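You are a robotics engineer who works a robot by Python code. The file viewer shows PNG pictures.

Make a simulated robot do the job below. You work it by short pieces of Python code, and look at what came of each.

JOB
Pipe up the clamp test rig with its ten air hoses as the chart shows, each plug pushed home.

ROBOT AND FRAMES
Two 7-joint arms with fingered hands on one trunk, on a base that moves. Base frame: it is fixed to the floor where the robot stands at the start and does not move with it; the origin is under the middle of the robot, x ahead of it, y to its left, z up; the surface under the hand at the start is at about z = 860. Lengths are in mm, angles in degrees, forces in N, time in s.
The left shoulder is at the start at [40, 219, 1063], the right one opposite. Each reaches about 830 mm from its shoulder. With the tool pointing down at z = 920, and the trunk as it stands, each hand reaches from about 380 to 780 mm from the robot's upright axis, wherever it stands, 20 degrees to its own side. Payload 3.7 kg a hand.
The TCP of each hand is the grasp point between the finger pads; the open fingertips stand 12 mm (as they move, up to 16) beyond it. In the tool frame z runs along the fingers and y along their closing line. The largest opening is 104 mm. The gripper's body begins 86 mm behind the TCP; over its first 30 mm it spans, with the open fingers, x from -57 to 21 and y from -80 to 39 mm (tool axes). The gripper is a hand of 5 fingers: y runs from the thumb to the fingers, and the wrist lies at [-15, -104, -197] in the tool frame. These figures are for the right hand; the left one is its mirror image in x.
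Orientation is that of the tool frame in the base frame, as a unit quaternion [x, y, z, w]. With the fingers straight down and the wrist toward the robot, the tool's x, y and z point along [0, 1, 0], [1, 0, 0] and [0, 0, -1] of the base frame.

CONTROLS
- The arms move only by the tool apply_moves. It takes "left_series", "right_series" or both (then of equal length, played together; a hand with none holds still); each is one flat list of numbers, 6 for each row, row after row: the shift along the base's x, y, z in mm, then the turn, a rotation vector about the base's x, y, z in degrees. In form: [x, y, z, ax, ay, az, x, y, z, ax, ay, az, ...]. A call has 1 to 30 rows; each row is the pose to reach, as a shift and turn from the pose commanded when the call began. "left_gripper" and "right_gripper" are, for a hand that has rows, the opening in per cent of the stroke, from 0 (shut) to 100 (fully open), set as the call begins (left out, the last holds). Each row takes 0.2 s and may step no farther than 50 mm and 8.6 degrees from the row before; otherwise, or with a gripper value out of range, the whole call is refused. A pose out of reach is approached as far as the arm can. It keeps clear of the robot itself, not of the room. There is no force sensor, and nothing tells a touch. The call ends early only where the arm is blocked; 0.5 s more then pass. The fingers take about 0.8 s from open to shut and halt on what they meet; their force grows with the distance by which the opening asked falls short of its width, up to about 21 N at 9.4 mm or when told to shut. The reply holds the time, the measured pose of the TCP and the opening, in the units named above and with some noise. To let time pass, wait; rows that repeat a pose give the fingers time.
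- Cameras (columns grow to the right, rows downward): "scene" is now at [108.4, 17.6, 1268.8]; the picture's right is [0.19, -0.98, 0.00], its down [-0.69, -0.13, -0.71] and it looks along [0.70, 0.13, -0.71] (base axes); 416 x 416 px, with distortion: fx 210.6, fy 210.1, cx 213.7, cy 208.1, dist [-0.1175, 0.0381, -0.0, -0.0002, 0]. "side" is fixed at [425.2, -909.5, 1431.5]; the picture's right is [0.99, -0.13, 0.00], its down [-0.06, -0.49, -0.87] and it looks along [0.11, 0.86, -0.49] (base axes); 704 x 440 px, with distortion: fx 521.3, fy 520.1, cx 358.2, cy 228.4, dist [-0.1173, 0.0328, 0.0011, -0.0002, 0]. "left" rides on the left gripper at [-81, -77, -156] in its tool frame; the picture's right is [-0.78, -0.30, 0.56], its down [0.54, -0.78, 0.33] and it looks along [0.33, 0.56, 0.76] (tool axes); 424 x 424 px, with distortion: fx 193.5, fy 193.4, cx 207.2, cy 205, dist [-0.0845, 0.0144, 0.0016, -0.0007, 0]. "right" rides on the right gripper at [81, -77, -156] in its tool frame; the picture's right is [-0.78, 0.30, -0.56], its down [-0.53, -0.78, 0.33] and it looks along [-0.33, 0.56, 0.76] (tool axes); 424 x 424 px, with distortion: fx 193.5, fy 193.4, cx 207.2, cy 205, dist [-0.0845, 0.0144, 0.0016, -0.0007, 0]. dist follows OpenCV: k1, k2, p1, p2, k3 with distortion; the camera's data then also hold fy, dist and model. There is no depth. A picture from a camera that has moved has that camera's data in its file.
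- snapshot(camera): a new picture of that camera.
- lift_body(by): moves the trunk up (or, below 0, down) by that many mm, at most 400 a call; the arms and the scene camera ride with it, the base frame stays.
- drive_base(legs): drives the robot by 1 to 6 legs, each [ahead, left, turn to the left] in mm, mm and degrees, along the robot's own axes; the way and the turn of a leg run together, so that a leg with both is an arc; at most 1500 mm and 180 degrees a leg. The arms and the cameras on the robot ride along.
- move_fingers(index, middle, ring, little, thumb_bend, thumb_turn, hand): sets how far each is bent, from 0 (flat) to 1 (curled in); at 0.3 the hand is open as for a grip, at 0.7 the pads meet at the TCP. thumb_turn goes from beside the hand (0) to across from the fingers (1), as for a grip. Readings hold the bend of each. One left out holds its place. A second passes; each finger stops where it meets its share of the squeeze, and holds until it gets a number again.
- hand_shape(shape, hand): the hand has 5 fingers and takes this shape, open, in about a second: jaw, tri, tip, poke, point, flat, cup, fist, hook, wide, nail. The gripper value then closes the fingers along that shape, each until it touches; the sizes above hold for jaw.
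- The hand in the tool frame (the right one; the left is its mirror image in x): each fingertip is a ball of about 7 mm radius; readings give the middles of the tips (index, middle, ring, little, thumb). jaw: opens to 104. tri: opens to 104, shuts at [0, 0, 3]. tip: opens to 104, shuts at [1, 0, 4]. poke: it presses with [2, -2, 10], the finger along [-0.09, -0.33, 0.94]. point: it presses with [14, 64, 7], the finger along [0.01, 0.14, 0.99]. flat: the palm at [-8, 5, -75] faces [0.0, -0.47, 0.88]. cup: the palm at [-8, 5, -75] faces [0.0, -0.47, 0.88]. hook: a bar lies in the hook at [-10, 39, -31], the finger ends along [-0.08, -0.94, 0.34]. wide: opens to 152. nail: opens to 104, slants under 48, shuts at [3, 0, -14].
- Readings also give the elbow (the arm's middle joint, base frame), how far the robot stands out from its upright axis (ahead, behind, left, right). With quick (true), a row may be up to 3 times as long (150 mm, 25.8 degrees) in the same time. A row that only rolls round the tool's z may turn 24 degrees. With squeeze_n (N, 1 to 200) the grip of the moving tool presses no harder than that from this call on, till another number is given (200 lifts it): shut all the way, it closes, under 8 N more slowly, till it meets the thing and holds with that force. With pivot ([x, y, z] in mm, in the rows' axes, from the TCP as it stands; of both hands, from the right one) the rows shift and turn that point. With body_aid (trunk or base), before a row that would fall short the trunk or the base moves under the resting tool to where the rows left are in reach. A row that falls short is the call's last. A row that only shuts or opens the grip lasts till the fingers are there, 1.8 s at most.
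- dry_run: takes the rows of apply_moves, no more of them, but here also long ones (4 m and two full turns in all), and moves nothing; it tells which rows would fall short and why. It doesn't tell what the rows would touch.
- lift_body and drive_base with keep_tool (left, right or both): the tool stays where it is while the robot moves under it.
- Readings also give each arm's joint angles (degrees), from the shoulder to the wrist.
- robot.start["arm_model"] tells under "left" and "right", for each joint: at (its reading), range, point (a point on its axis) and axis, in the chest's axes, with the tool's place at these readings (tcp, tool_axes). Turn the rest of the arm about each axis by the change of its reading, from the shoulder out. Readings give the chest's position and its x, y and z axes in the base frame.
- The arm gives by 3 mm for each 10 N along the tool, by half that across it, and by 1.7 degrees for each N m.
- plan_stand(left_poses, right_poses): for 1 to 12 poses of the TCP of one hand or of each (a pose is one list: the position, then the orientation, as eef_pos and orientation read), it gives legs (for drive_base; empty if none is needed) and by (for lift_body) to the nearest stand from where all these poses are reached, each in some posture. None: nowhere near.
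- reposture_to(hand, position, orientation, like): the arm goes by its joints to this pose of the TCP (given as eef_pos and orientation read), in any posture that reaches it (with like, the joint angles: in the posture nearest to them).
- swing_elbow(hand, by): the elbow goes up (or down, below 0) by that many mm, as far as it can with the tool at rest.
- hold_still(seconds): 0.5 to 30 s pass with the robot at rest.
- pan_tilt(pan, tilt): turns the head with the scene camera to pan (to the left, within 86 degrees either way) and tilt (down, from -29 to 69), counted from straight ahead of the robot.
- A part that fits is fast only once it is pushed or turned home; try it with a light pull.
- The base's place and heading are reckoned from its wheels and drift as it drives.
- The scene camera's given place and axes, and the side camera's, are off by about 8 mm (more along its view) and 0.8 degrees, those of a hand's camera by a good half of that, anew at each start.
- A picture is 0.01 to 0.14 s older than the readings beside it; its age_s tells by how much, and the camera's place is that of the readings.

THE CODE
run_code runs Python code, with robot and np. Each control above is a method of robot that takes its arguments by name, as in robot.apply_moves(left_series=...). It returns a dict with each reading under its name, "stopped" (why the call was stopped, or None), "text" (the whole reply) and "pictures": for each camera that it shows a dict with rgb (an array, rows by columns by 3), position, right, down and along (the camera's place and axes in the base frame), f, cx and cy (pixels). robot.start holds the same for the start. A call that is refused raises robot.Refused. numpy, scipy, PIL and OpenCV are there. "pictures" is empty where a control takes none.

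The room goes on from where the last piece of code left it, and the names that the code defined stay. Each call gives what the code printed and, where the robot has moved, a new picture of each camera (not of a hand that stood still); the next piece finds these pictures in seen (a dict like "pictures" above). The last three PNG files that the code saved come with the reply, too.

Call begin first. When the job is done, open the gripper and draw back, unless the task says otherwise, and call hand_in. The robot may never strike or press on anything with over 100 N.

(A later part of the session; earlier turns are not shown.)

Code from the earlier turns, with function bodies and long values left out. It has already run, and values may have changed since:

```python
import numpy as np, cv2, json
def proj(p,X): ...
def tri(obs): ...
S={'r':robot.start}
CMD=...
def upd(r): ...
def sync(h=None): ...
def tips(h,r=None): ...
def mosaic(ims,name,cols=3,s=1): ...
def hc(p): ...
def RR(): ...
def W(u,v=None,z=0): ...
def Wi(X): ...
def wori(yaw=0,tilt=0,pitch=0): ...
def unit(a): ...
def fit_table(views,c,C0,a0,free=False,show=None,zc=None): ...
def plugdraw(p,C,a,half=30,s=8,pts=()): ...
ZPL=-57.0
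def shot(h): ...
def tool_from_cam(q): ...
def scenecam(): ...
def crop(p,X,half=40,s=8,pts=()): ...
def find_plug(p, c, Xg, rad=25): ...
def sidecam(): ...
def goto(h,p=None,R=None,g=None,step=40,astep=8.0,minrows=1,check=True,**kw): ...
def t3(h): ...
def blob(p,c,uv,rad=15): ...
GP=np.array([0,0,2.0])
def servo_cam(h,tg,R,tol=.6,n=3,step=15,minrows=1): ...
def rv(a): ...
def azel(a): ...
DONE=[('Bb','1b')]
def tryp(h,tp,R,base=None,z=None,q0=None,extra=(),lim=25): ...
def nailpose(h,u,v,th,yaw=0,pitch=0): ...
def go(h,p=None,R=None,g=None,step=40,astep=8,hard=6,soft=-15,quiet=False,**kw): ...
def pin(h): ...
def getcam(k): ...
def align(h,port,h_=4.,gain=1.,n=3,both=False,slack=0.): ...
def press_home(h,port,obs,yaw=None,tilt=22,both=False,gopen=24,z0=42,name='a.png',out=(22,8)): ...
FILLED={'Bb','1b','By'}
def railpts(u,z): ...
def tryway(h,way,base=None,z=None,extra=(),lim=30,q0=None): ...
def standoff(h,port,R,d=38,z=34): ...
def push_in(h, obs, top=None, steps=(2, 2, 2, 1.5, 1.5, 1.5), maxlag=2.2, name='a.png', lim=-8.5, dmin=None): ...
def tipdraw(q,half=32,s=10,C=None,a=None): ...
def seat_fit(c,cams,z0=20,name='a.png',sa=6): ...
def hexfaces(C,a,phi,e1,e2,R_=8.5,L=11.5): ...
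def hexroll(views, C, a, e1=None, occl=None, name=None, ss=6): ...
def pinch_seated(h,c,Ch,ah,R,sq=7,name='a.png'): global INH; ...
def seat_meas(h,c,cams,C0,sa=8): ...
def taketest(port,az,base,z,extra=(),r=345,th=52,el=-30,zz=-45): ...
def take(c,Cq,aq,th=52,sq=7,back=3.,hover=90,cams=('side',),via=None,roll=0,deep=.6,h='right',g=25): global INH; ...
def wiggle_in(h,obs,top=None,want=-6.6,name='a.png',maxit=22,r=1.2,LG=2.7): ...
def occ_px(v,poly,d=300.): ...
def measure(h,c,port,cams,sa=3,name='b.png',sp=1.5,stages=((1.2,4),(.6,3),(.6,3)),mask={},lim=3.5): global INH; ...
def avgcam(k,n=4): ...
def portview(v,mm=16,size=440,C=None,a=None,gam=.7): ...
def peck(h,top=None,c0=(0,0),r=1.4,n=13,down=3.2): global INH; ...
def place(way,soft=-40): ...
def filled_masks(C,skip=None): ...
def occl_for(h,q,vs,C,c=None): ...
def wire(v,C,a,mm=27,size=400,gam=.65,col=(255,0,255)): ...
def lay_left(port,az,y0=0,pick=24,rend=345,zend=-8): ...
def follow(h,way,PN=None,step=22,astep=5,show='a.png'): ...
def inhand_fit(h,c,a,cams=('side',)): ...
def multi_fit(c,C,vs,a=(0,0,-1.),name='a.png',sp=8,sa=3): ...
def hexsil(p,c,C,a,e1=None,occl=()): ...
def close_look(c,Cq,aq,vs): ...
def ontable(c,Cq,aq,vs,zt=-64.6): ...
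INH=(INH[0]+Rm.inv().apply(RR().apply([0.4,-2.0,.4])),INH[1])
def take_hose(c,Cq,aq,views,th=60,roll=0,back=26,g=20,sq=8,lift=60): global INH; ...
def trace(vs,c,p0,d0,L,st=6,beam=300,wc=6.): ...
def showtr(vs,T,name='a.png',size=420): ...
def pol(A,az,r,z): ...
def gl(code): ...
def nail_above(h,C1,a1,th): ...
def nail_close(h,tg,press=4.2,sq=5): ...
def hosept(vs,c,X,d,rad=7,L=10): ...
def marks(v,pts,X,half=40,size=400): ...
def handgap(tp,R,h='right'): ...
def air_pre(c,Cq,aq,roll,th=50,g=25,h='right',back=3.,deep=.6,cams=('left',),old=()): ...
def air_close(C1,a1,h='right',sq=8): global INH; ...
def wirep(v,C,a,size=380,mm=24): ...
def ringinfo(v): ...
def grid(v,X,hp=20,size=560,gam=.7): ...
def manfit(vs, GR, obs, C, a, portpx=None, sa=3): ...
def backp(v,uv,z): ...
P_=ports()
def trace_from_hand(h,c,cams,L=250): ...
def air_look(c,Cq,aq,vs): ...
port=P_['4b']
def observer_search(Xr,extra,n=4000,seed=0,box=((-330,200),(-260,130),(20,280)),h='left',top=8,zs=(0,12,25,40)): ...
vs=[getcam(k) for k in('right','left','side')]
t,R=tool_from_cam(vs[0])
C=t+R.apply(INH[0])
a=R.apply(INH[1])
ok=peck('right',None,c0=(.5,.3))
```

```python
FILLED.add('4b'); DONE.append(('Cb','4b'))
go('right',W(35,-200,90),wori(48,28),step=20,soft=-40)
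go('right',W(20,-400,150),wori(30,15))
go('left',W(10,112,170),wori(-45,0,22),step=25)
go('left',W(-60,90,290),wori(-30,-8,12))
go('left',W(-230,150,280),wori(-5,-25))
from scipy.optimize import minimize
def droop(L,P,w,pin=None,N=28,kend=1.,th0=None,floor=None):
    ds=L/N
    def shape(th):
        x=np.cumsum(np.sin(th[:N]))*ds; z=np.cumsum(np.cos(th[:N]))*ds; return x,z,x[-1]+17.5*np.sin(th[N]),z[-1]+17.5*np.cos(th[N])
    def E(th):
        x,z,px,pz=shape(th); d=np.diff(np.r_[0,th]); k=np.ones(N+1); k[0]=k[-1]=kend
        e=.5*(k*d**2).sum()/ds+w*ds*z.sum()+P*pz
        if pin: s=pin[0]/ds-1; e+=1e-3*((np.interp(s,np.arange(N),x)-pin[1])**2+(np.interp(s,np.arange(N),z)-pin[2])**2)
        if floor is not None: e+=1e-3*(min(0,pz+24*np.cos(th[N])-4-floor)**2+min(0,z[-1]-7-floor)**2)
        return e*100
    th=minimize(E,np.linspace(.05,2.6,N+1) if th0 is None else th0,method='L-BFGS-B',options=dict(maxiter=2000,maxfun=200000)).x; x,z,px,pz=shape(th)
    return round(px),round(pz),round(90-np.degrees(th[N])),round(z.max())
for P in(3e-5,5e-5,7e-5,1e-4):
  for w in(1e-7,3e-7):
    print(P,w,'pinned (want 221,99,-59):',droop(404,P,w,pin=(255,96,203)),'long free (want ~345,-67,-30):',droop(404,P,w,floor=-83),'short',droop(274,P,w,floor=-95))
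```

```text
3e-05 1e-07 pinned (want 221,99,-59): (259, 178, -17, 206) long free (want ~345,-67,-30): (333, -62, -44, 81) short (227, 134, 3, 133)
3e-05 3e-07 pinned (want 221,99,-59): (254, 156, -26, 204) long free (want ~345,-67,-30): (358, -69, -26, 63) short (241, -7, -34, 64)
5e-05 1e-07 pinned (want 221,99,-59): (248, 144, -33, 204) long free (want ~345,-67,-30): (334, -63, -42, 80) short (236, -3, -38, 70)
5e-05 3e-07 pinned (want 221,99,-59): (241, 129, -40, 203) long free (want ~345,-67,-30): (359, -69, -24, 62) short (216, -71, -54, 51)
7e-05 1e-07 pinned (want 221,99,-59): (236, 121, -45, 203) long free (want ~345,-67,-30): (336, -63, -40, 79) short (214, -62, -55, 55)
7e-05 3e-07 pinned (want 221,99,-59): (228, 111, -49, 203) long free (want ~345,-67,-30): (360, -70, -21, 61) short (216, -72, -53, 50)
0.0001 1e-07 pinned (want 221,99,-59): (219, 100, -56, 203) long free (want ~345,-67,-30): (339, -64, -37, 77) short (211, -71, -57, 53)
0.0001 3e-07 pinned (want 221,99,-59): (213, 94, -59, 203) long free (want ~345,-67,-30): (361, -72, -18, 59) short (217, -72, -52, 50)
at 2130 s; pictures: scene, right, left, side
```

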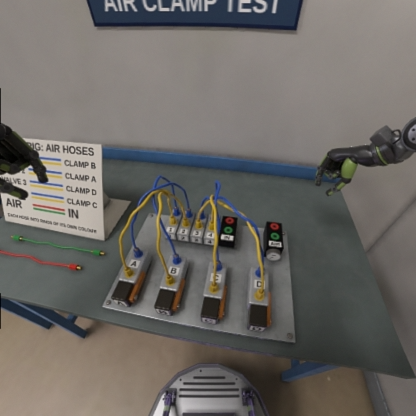

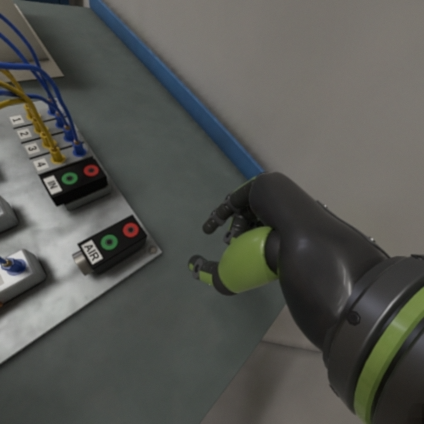

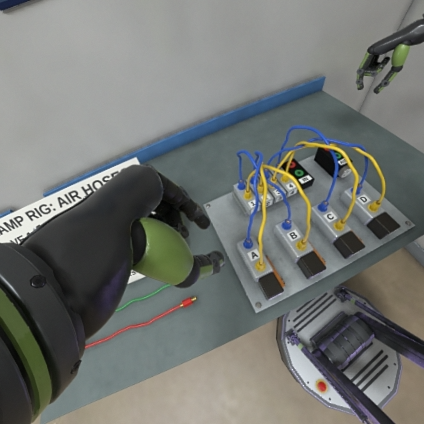

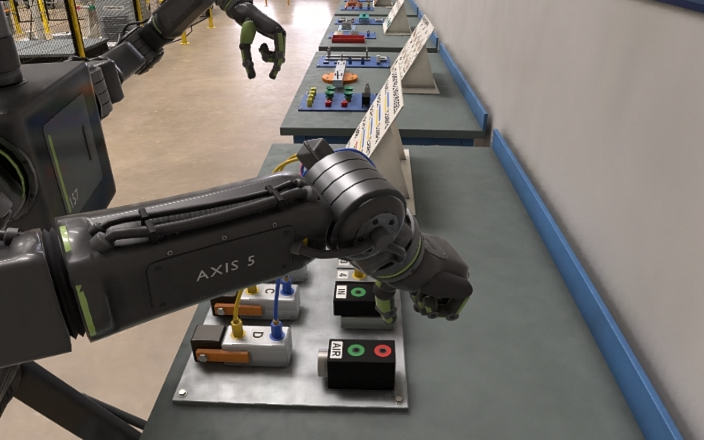

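```python
qL=S['r']['left_joint angles']; qR=S['r']['right_joint angles']
for th in(0,8,16):
    print('G pick',th,tryp('left',*nailpose('left',-151,210,th),q0=qL,lim=35),'| R pick',tryp('left',*nailpose('left',-215,255,th),q0=qL,lim=35))
wayL=[(-155,215,-20,0,4),(-165,235,60,0,-15),(-180,255,160,0,-40),(-190,250,280,0,-62),(-190,200,430,0,-70),(-150,100,560,0,-70),(-60,-100,560,0,-70),(-20,-215,555,0,-70),(-25,-200,430,0,-70),(-38,-168,335,0,-70)]
tryway('left',wayL,q0=qL)
print('lay'); A=Wi(P_['INg'])
layL=[(*pol(A,-90,r,z),y,t_) for r,z,y,t_ in((50,300,0,-62),(110,265,-5,-48),(170,200,-5,-30),(210,125,-5,-12),(228,50,-5,5),(228,15,-5,12))]
tryway('left',layL,q0=qL)
for yaw in(35,50,65,80):
    R=wori(yaw,26); print(yaw,'INg',tryp('right',P_['INg']+[0,0,17]-R.apply(GP),R,q0=qR,lim=30),'| INr',tryp('right',P_['INr']+[0,0,17]-R.apply(GP),R,q0=qR,extra=[('INg','AIRg')],lim=30))
for yaw in(0,20,40,60):
    R=wori(yaw,38); print(yaw,'AIRg',tryp('right',P_['AIRg']+[0,0,17]-R.apply(GP),R,q0=qR,lim=30),'| AIRr',tryp('right',P_['AIRr']+[0,0,17]-R.apply(GP),R,q0=qR,extra=[('INg','AIRg')],lim=30))
```

```text
G pick 0 chart:knuck13 table:thumb24 j4=110 | R pick table:thumb24 j4=114
G pick 8 chart:knuck14 table:thumb24 Ay2y:cam25 j4=113 | R pick table:thumb24 j4=118
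G pick 16 Ay2y:cam7 chart:knuck15 table:thumb23 j4=115 | R pick table:thumb23 j4=121
(-155, 215, -20, 0, 4) clear [66, 77, -85, 115, 49, -47, 42]
(-165, 235, 60, 0, -15) clear [73, 86, -81, 108, 93, -44, 15]
(-180, 255, 160, 0, -40) clear [78, 89, -75, 94, 131, -58, -2]
(-190, 250, 280, 0, -62) clear [83, 88, -69, 86, 149, -70, 8]
(-190, 200, 430, 0, -70) clear [97, 79, -59, 85, 143, -75, 36]
(-150, 100, 560, 0, -70) clear [115, 56, -57, 75, 128, -77, 58]
(-60, -100, 560, 0, -70) clear [117, 32, -66, 75, 114, -57, 72]
(-20, -215, 555, 0, -70) clear [119, 15, -71, 65, 109, -50, 77]
(-25, -200, 430, 0, -70) clear [108, 27, -78, 89, 98, -36, 86]
(-38, -168, 335, 0, -70) clear [100, 37, -84, 102, 89, -27, 90]
lay
(-38, -218, 300, 0, -62) clear [91, 27, -73, 101, 72, -42, 95]
(-38, -278, 265, -5, -48) clear [96, 15, -79, 92, 74, -48, 87]
(-38, -338, 200, -5, -30) clear [99, -1, -87, 82, 69, -57, 87]
(-38, -378, 125, -5, -12) clear [99, -17, -96, 67, 68, -64, 82]
(-38, -396, 50, -5, 5) short76 Cy4y:fore17 [79, -19, -88, 61, 45, -83, 75]
(-38, -396, 15, -5, 12) short129 Cy4y:fore-14 Dy3y:fore-2 By1y:upper15 Db3b:fore16 blk:thumb17 Cb4b:fore18 [70, -19, -81, 59, 29, -92, 71]
35 INg clear j4=99 | INr INgAIRg:wrist-12 j4=89
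50 INg Cb4b:knuck22 j4=89 | INr INgAIRg:wrist12 j4=78
65 INg Cb4b:knuck10 j4=78 | INr clear j4=64
80 INg Cb4b:knuck0 Cy4y:knuck23 j4=65 | INr Cb4b:knuck22 j4=48
0 AIRg clear j4=118 | AIRr INgAIRg:thumb15 j4=109
20 AIRg blk:knuck27 j4=105 | AIRr INgAIRg:thumb28 j4=96
40 AIRg blk:knuck21 j4=90 | AIRr clear j4=79
60 AIRg blk:knuck24 j4=73 | AIRr clear j4=59
at 2130 s; pictures: none, as the robot has not moved
```

```python
go('left',W(-215,200,200),wori(0,0))
upd(robot.hand_shape(shape='nail',hand='left')); sync(); goto('left',g=24,minrows=4)
vs=[getcam(k) for k in('left','scene','side')]
X,e=tri([(v,blob(v,'g',proj(v,W(-151,210,-57))[0],8)) for v in vs[:2]]); print(Wi(X),e)
go('left',W(-165,190,40),wori(0,6),step=25)
q=hc(shot('left')); Cg=find_plug(q,'g',W(-151,210,ZPL),18); C0,a0_,e,x=fit_table([q],'g',Cg,RR().apply([0,-1,0])); print(Wi(C0),azel(a0_),e)
mosaic([plugdraw(q,C0,a0_,30,7),q['rgb']],'a.png',2)
```

```text
[-152.9  219.7  -56.7] [1.2 1.2]
[-152.7  219.2  -57. ] (np.float64(-90.1), np.float64(0.0)) 0.07179126651214221
at 2136 s; pictures: scene, left, side, a.png
```

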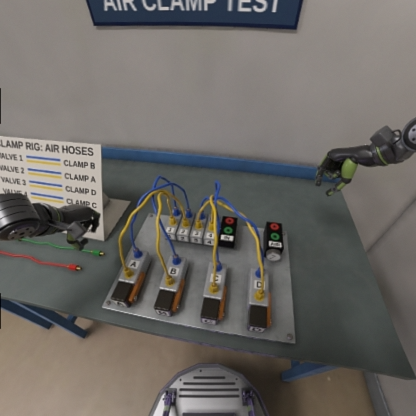

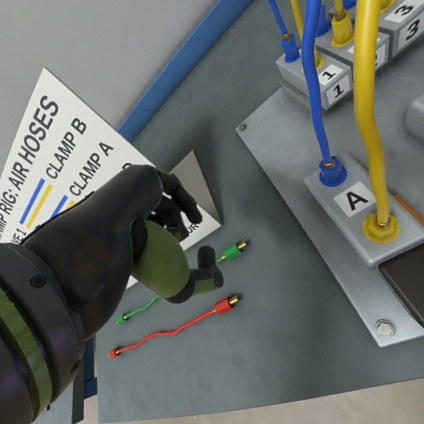

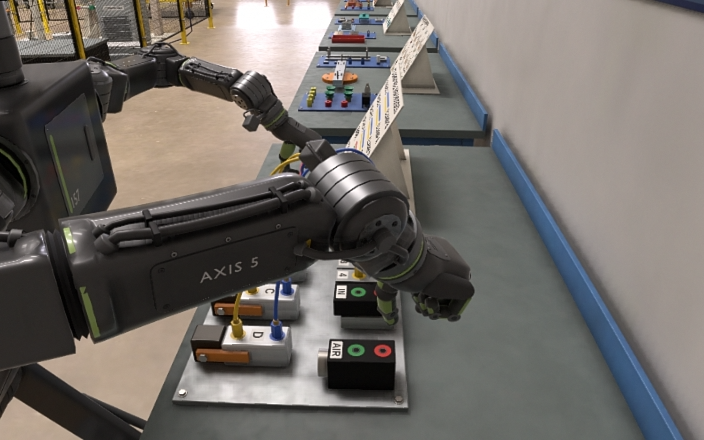

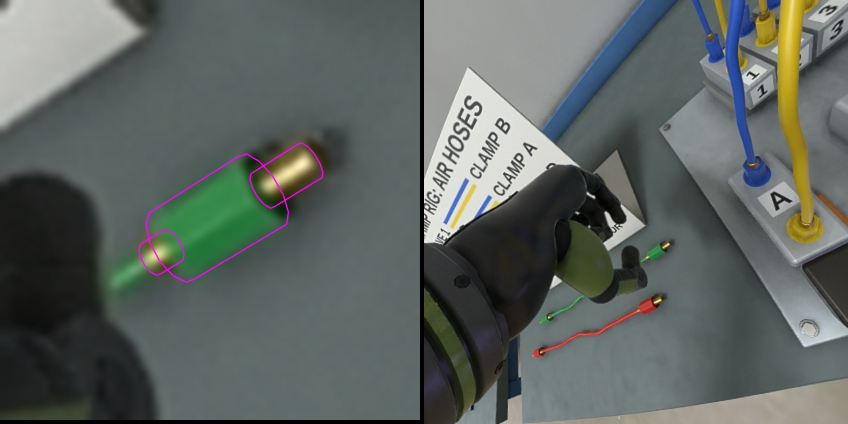

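```python
COL='g'; port=P_['INg']
Rp=wori(0,6); PNl=np.array([-2.2,0,-14.3])
go('left',C0-Rp.apply(PNl)+[0,0,32],Rp,step=20)
p=shot('left'); q=hc(p); S['off']['left']=np.clip(CMD['left'][0]-p['avg'][0],-3,3); im0=plugdraw(q,C0,a0_,30,6)
tg,im=nail_above('left',C0,a0_,6); mosaic([im0,im,crop(sidecam(),W(-130,220,0),36,5),crop(scenecam(),W(-130,220,0),30,6)],'a.png',4)
```

```text
at 2139 s; pictures: scene, left, side, a.png
```

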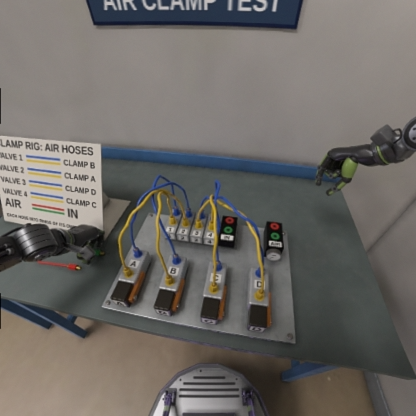

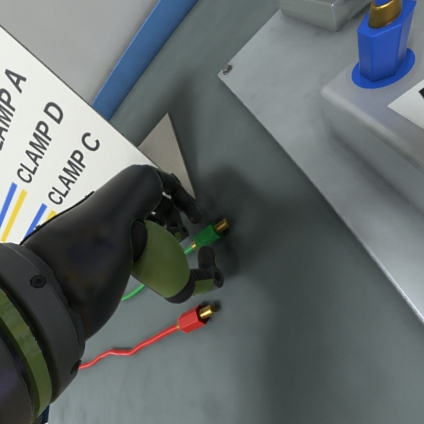

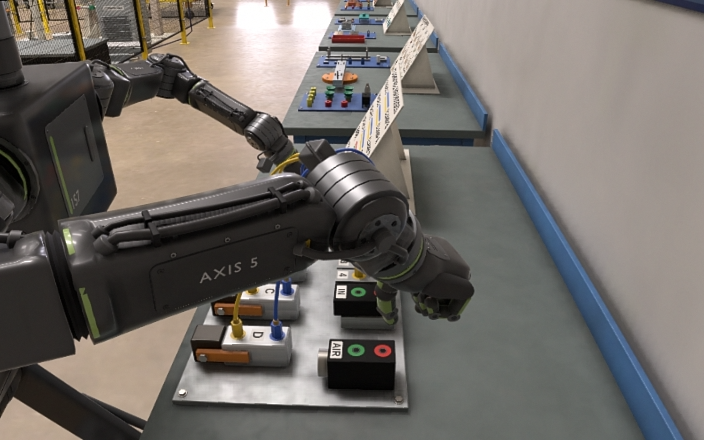

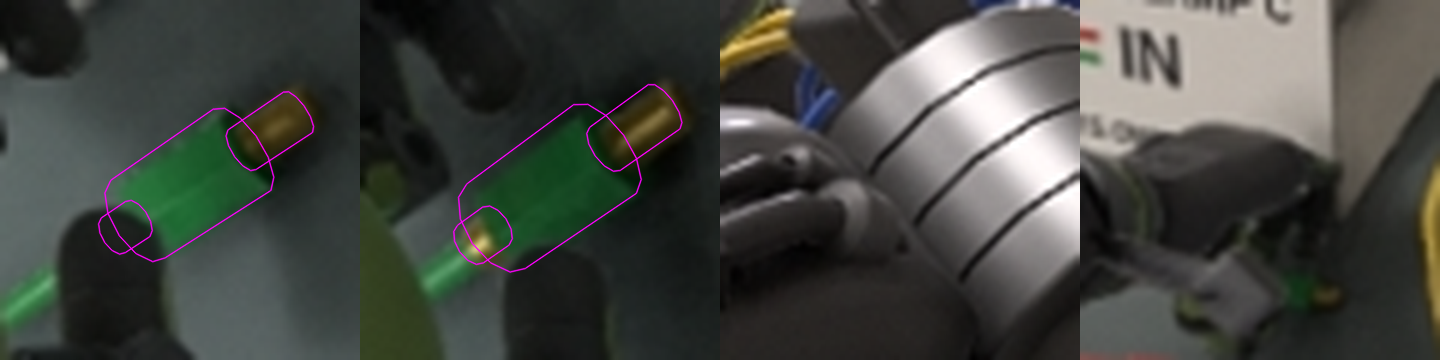

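```python
im=nail_close('left',tg); mosaic([im],'b.png',1)
wayL=[(-158,222,-15,0,2),(-168,238,60,0,-17),(-182,258,160,0,-42),(-192,255,280,0,-64),(-192,215,400,0,-72)]
follow('left',wayL,step=12,astep=3)
upd(robot.hold_still(seconds=2))
```

```text
down [1.5 0.9 3.4] -3.2
op 13.5 i [ -3.7  13.3 -13.6] m [  9.   -3.8 -55. ] t [ -2.3 -14.4 -15.6]
op 13.1 i [ -3.7  13.3 -13.6] m [  9.6  -3.  -56.4] t [ -2.3 -14.4 -15.6]
27.7 27.7 27.7 29.0 29.0
at 2157 s; pictures: scene, left, side, b.png, a.png
```

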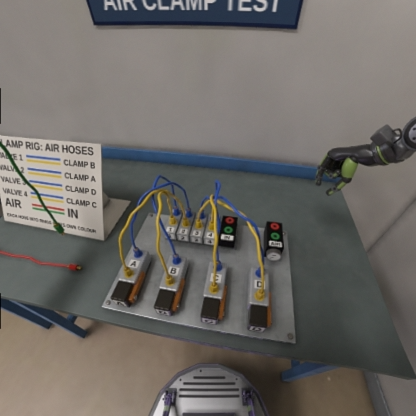

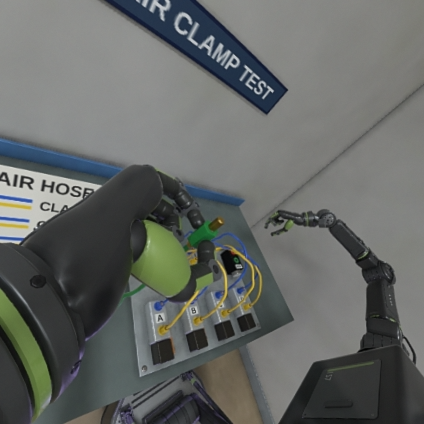

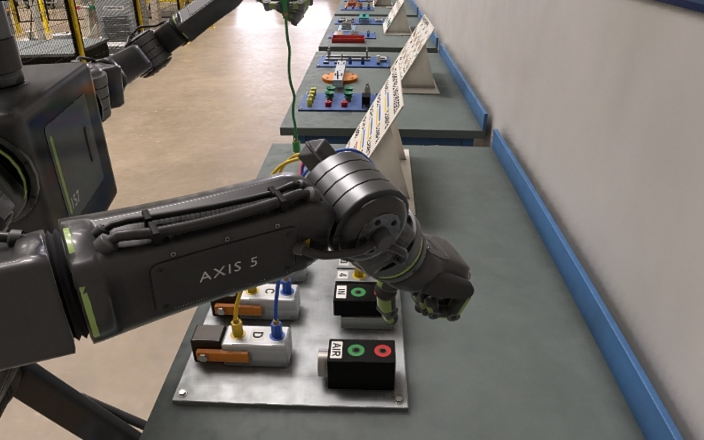

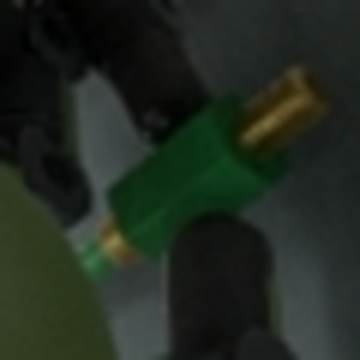

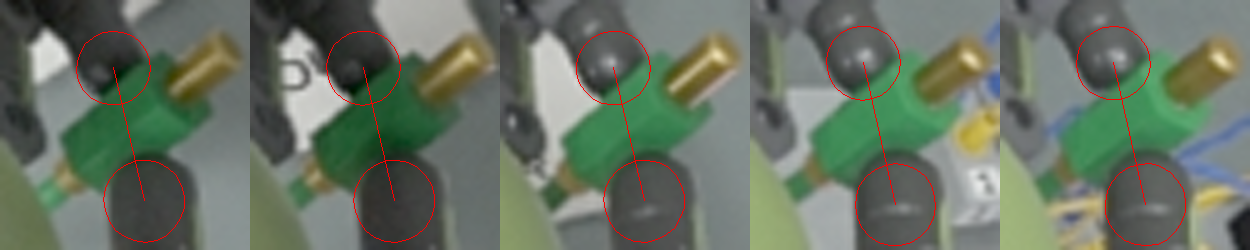

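```python
go('right',W(60,-420,130),wori(40,25))
follow('left',[(-185,170,520,0,-74),(-150,90,575,0,-74),(-70,-90,578,0,-74),(-20,-220,572,0,-74)],step=10,astep=3,show=None)
upd(robot.hold_still(seconds=3))
follow('left',[(-22,-220,470,0,-74),(-25,-215,375,0,-74)],step=10,astep=3,show=None)
RRh=wori(50,28); X0=W(-25,-215,65)
go('right',standoff('right',X0,RRh,75,0),RRh,step=20)
upd(robot.hold_still(seconds=8))
vs=[getcam(k) for k in('right','scene','side')]
X,e=tri([(v,blob(v,'g',proj(v,X0)[0],r_)) for v,r_ in zip(vs[:2],(25,9))]); print(Wi(X),e)
C,a=multi_fit('g',X,vs[:2]); print(Wi(C))
```

```text
27.4 27.4 27.9 26.2 
27.2 27.2 
[ -25.5 -213.4   66.5] [0.6 0.6]
tip-port [ 14.1 -46.1  51.6] lean [0.1 5. ] 0.396 [3, 2]
[ -24.  -216.2   75.5]
at 2195 s; pictures: scene, right, left, side, a.png
```

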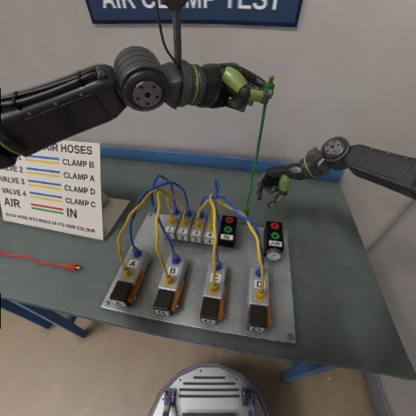

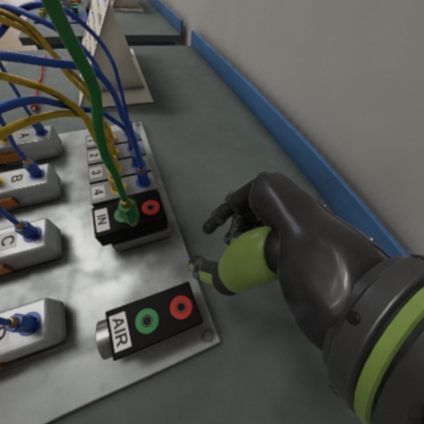

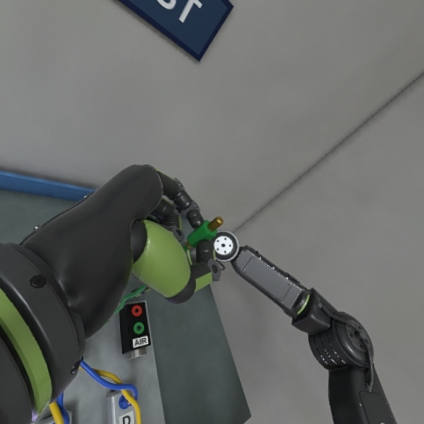

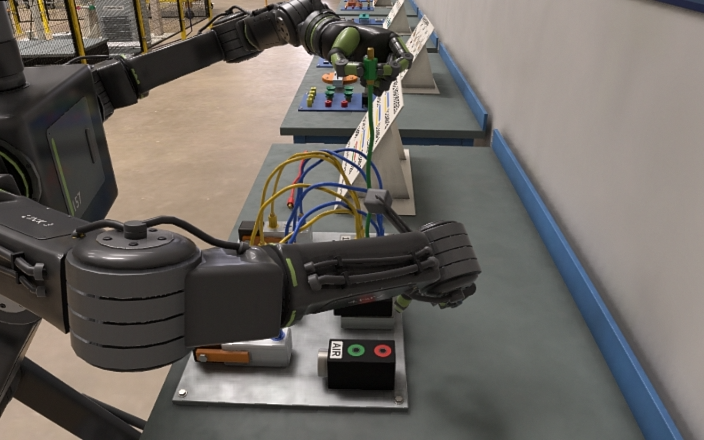

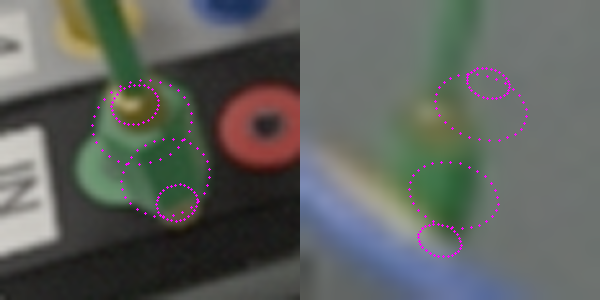

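```python
go('right',standoff('right',W(-22,-250,65),RRh,70,0),RRh,step=20)
follow('left',[(-22,-252,368,0,-74)],step=5,astep=3,show=None)
upd(robot.hold_still(seconds=10))
C=W(-22.5,-250.5,59.5); a=np.array([0,0,-1.]); views=[]
for yaw,t_,d_,z_ in ((35,28,45,0),(55,26,38,-5)):
    R=wori(yaw,t_); go('right',standoff('right',C,R,d_,z_),R,step=15); upd(robot.hold_still(seconds=1))
    v=getcam('right'); sc=getcam('scene'); views+=[v]; C,a=multi_fit('g',C,views+[sc],a,name=None,sp=3); hexsil(v,'g',C,a); hexroll([v],C,a)
print(Wi(C)); mosaic([wire(v,C,a,size=400) for v in views+[sc]],'a.png',3)
```

```text
26.5 
tip-port [ 15.6 -79.2  41.1] lean [1.2 1.1] 0.234 [2, 2]
outline: flat at -15.0 ratio 1.89 [1.5, 1.3, 1.1, 1.0, 1.1, 1.3, 1.5, 1.7, 1.8, 1.9, 1.9, 1.7]
flat at -9.0 [(-9.0, 3.4)]
tip-port [ 18.1 -76.8  37.7] lean [1.8 1.5] 0.358 [2, 3, 0]
outline: flat at -20.0 ratio 1.37 [1.1, 1.0, 1.0, 1.1, 1.2, 1.3, 1.3, 1.4, 1.4, 1.3, 1.3, 1.2]
flat at -6.0 [(-6.0, 8.9)]
[ -20.6 -245.4   61.7]
at 2212 s; pictures: scene, right, left, side, a.png
```

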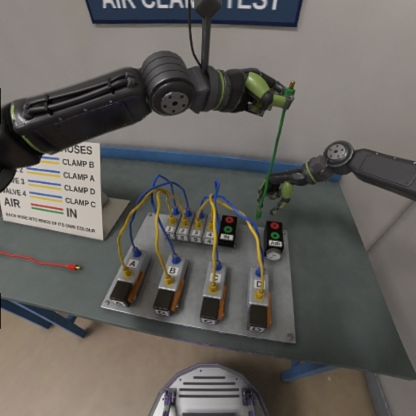

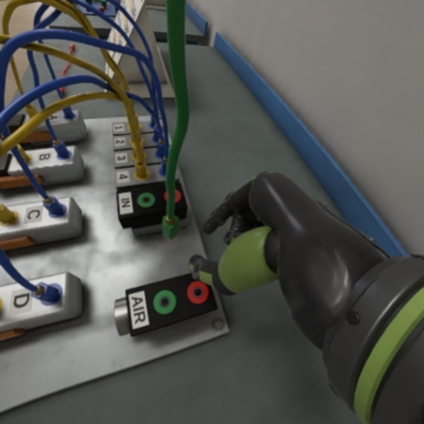

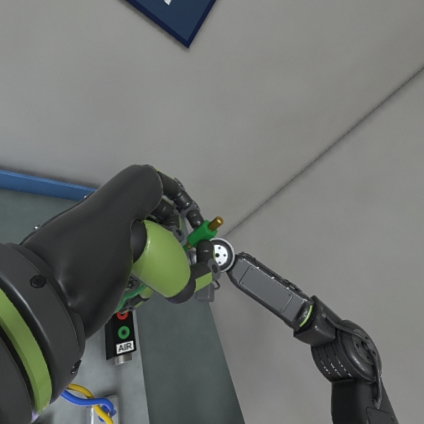

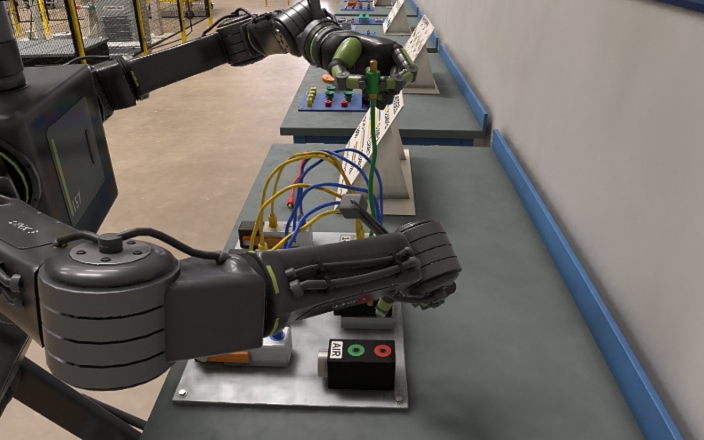

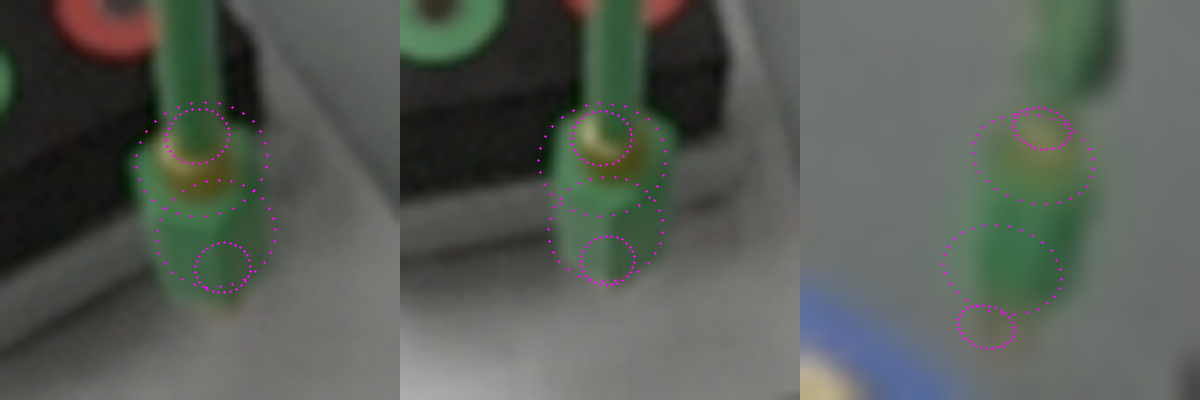

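```python
RRh=wori(49,26); go('right',standoff('right',C,RRh,36,-8),RRh,step=10)
upd(robot.hold_still(seconds=14))
for i in range(3):
    vs=[getcam('right'),getcam('scene')]; C,a=multi_fit('g',C,vs,a,name=None,sp=4); print(Wi(C)); upd(robot.hold_still(seconds=.5))
hexsil(vs[0],'g',C,a); hexroll([vs[0]],C,a)
GR=[grid(v,C,hp) for v,hp in zip(vs,(24,12))]; mosaic([g[0] for g in GR]+[wire(vs[0],C,a,size=560)],'a.png',3)
```

```text
tip-port [ 17.8 -80.   44.6] lean [1.2 0.6] 0.265 [2, 0]
[ -20.7 -248.2   68.6]
tip-port [ 18.1 -79.9  44.3] lean [1.8 0.7] 0.256 [2, 0]
[ -20.7 -248.2   68.3]
tip-port [ 17.9 -79.9  44.8] lean [1.7 1.4] 0.263 [2, 2]
[ -20.8 -248.4   68.8]
outline: flat at -10.0 ratio 1.62 [1.6, 1.5, 1.3, 1.1, 1.0, 1.1, 1.2, 1.3, 1.5, 1.6, 1.6, 1.6]
flat at -12.0 [(-12.0, 8.0)]
at 2229 s; pictures: scene, right, side, a.png
```

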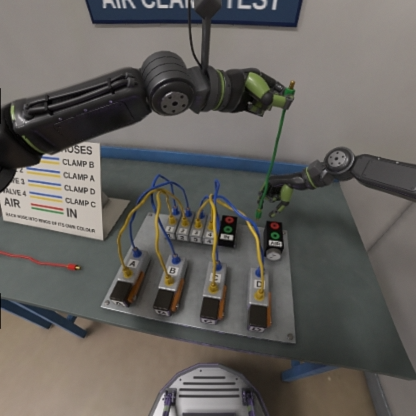

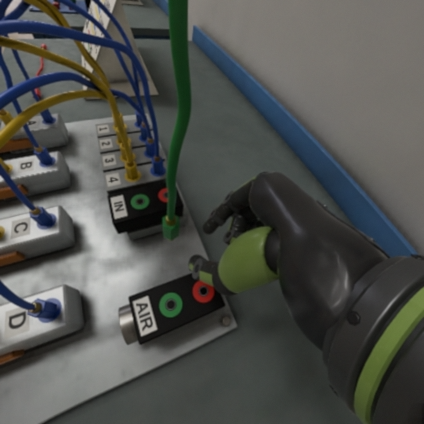

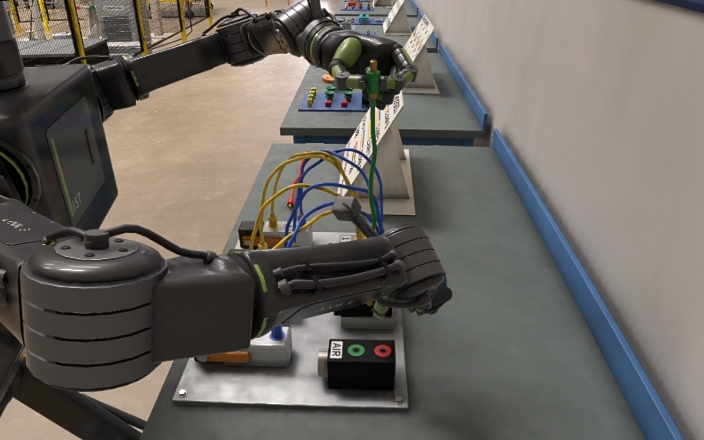

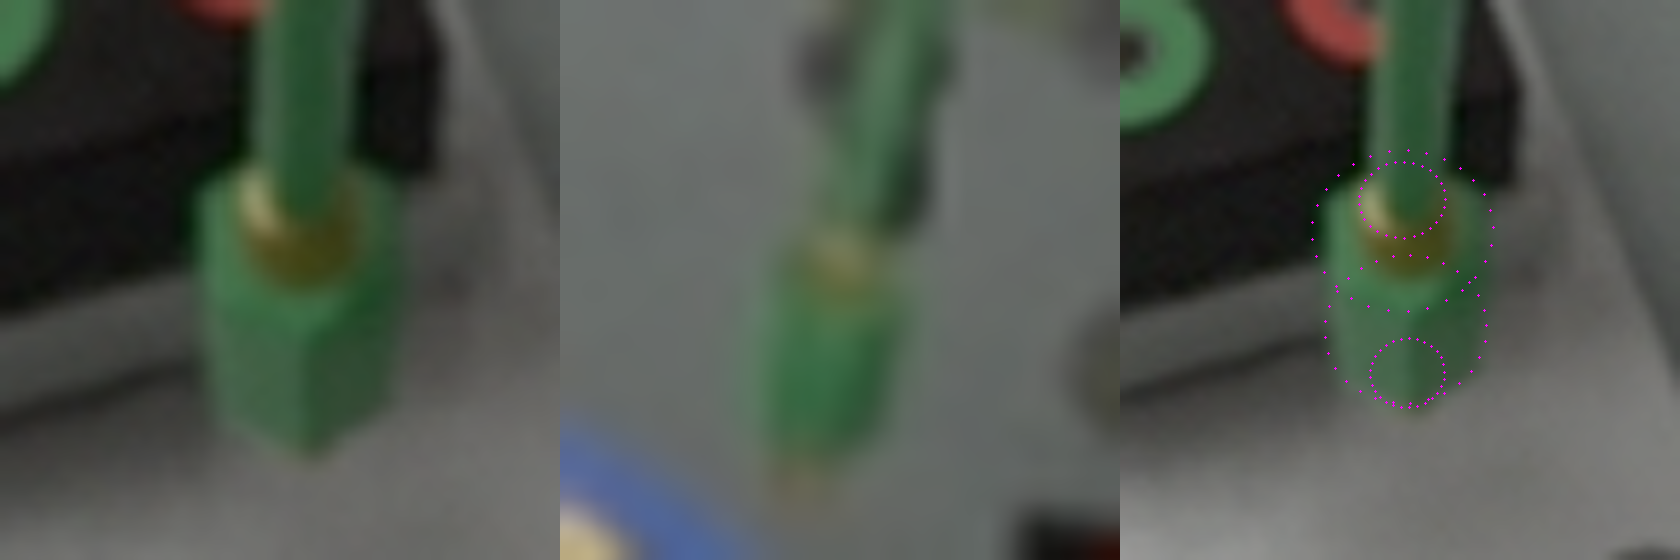

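```python
v0=vs[0]; G0=GR[0]; sc0=vs[1]; G1=GR[1]; keep=(CMD['right'][0].copy(),CMD['right'][1])
go('right',W(40,-330,150),wori(40,0),step=20)
upd(robot.hold_still(seconds=1)); sd=avgcam('side'); v1=getcam('right')
G2=grid(sd,C,26); G3=grid(v1,C,24); mosaic([G2[0],G3[0]],'a.png',2)
```

```text
at 2231 s; pictures: scene, right, side, a.png
```

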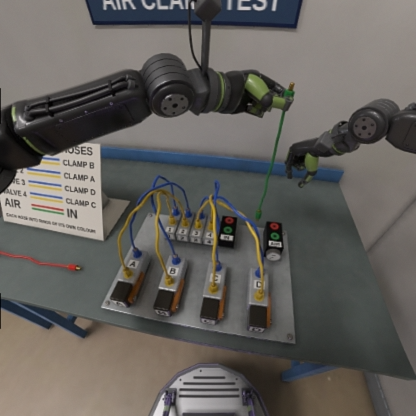

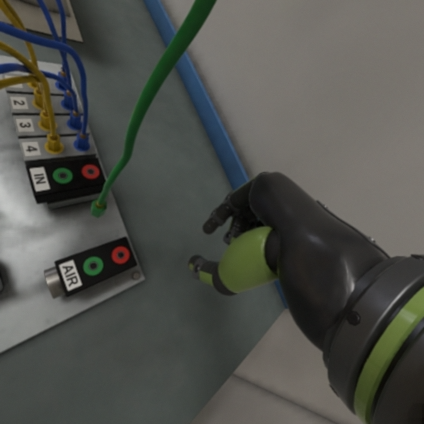

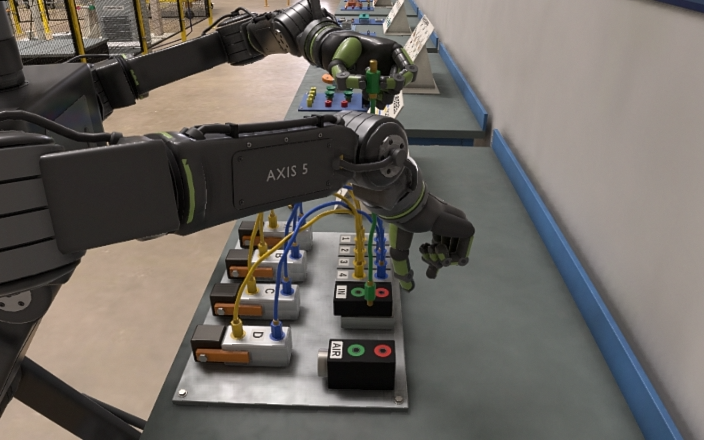

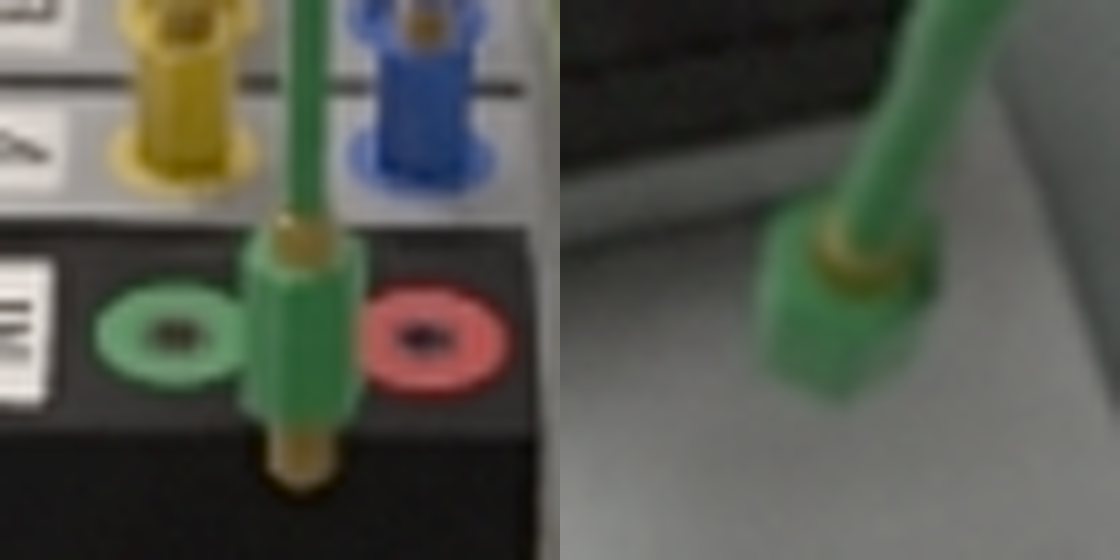

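```python
VS=[v0,sc0,sd,v1]; GS=[G0,G1,G2,G3]
C,a=manfit(VS,GS,[(0,-11.5,302,242,1),(0,11.5,303,372,.7),(1,-11.5,285,290,1),(1,24,243,495,.7),(2,-11.5,303,255,1),(2,11.5,301,395,.7),(2,24,301,472,1),(3,-11.5,297,265,1),(3,11.5,270,330,.5)],C,np.array([0,0,-1.])); print(Wi(C))
go('right',keep[0]+RRh.apply([-25,0,-10]),RRh,step=20); go('right',keep[0],RRh,step=12)
def around(h,C,a,R,obs=('scene',)):
    s=1 if h=='right' else -1; G_=np.array([s*1.1,0,3.8]); q=getcam(h); S['off'][h]=np.clip(CMD[h][0]-tool_from_cam(q)[0],-4,4)
    tg=C-a*2.5-R.apply(G_); q,e=servo_cam(h,tg,R,tol=.6,step=7,n=4); print(rv(e),(q.get('fit') or [0])[0]); upd(robot.hold_still(seconds=1))
    mosaic([tipdraw(getcam(h),30,7,C,a)]+[wire(getcam(k),C,a,size=420) for k in obs],'a.png',1+len(obs))
around('right',C,a,RRh)
```

```text
shifts {} C-port [ 18.2 -78.7  61.3] tip [ 18.5 -79.1  37.3] lean [ 0.6 -1. ] res [-0.2  0.5 -0.1  0.1 -0.2 -0.9 -0.2 -0.8 -0.2  0.9 -0.1  0.2 -0.3 -0.6  0.1 -1.   0.3  0.6  0.1  0.4]
[ -19.8 -246.7   61.3]
[-0.1 -0.3  0.5] 3
at 2237 s; pictures: scene, right, side, a.png
```

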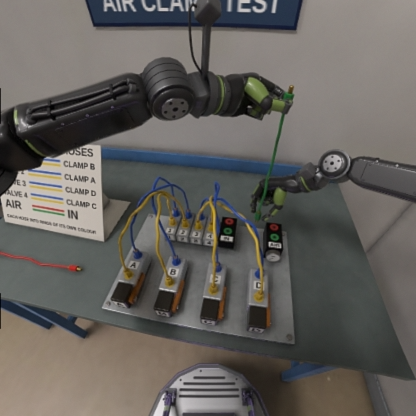

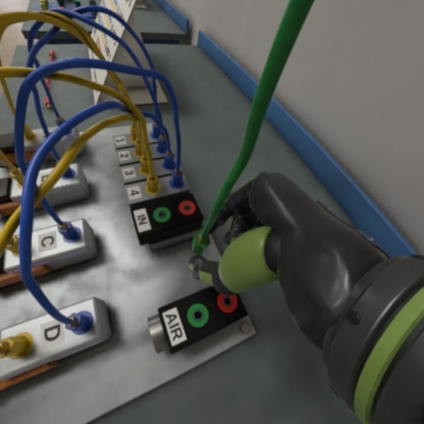

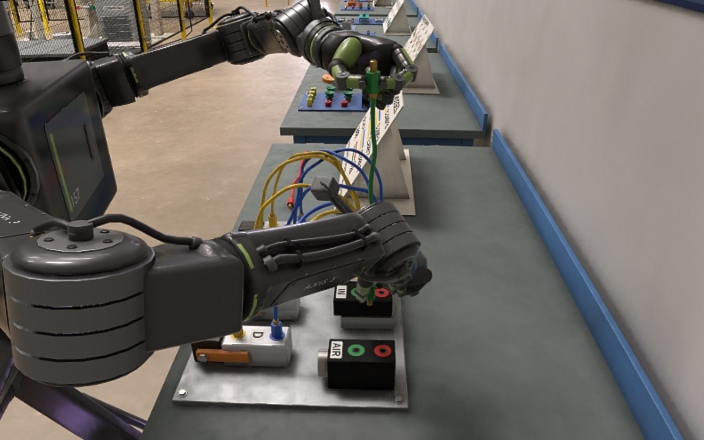

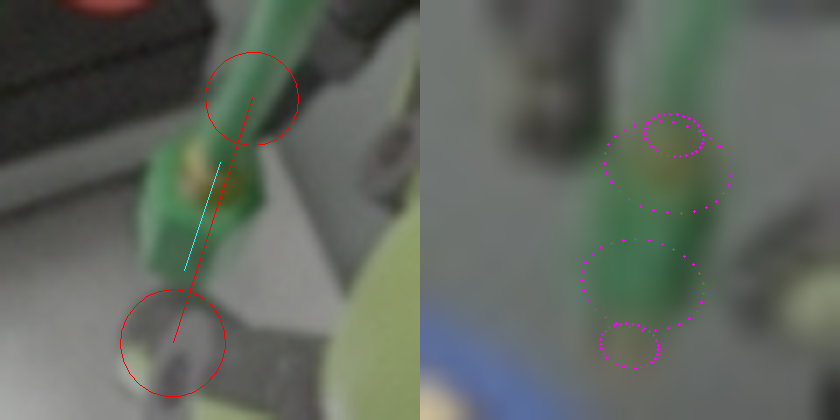

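```python
dl=unit(RRh.apply([1,0,0])*[1,1,0]); C=C+.8*dl
goto('right',CMD['right'][0]+1.6*dl,minrows=2); im0=tipdraw(getcam('right'),30,5,C,a)
im=air_close(C,a,'right'); T=tips('right'); print('d',np.linalg.norm(T[0]-T[4]))
align('right',port,38,0,both=True,n=1)
align('right',port,9,0,both=True)
vs=[getcam(k) for k in('right','scene','side')]; t,R=tool_from_cam(vs[0]); C=t+R.apply(INH[0]); a=R.apply(INH[1]); print(rv(C+24*a-port),rv(a)*57.3,t3('left'))
mosaic([im0,im,wire(vs[0],C,a,size=300)]+[wirep(v,C,a,300,30) for v in vs[1:]],'a.png',5)
```

```text
op 13.2 i [ 0.5 13.   4.8] m [ -7.7  -3.  -58.3] t [ -0.5 -12.7   3. ]
(array([-0.7,  0.2,  6. ]), array([-0.5, -0. ,  0.9]))
d 25.782358309510787
[-0.3  0.2  9.1] [  0.6  -1.  -57.3] op 11.4 i [ -3.4  12.  -14.7] m [  9.6  -3.  -56.4] t [ -2.3 -14.5 -15.3]
at 2245 s; pictures: scene, right, left, side, a.png
```

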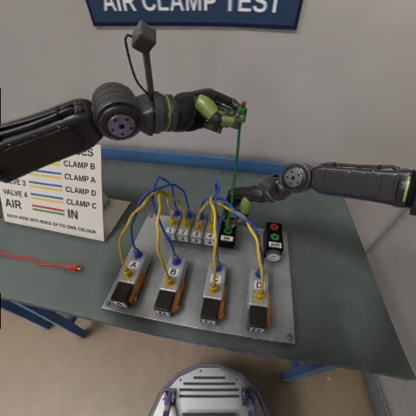

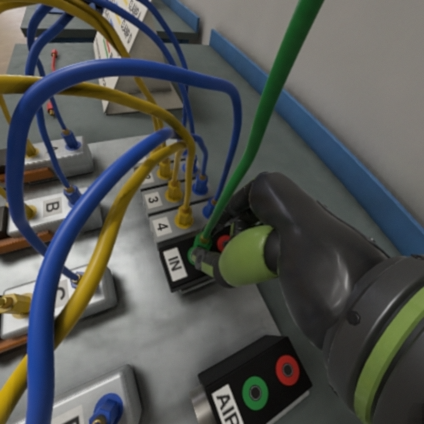

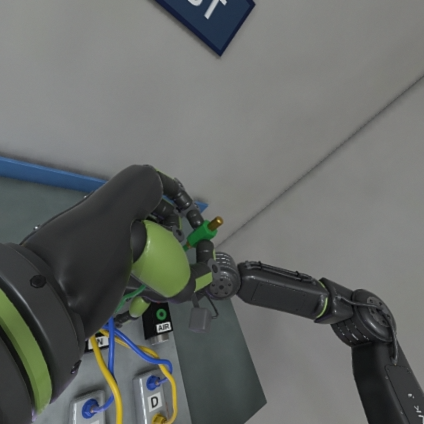

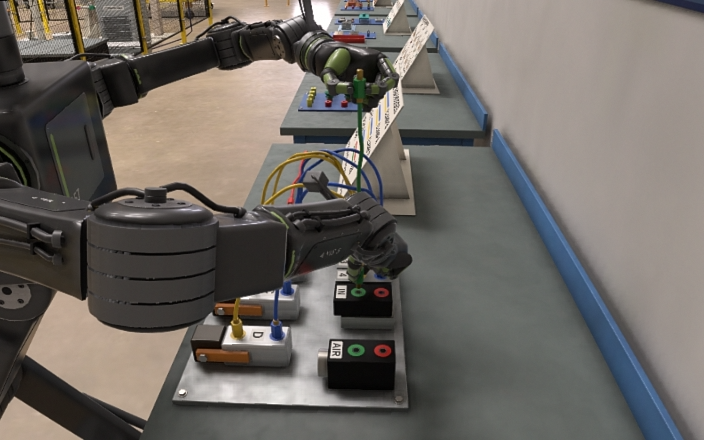

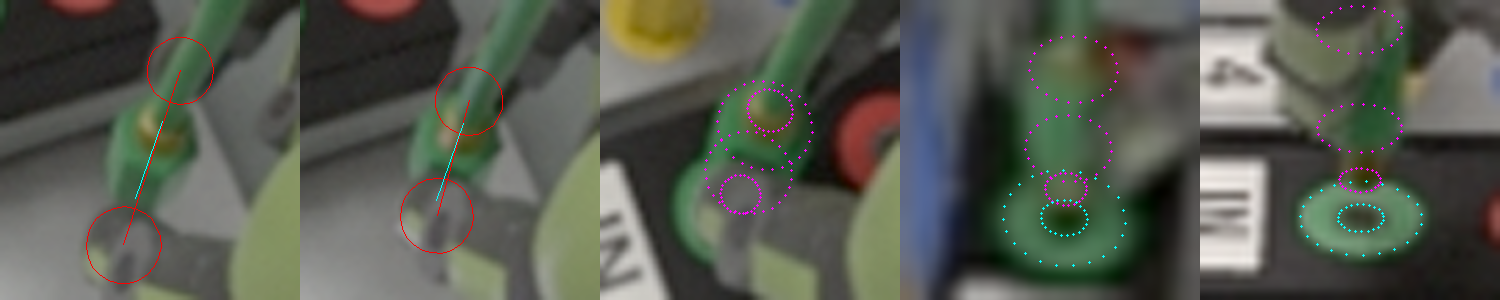

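```python
align('right',port,3,0,both=True,slack=.5)
ok=peck('right','left')
if ok: print(wiggle_in('right',('side','scene'),top='left'))
```

```text
peck IN [-0.3 -0.1]->[ 0.5 -0.6 -2.4] d25
in: [-0.5  0.6 -3.7] l0.7 d25.0 | [ 0.4 -0.4 -4.2] l2.2 d25.0 | [ 0.8  0.6 -5.9] l1.0 d25.0 | [ 0.2  1.1 -6.7] l1.9 d24.5 | [-0.   1.  -6.8] l2.5 d24.7
(-6.8, 2.5, 24.7)
at 2251 s; pictures: scene, right, left, side, a.png
```

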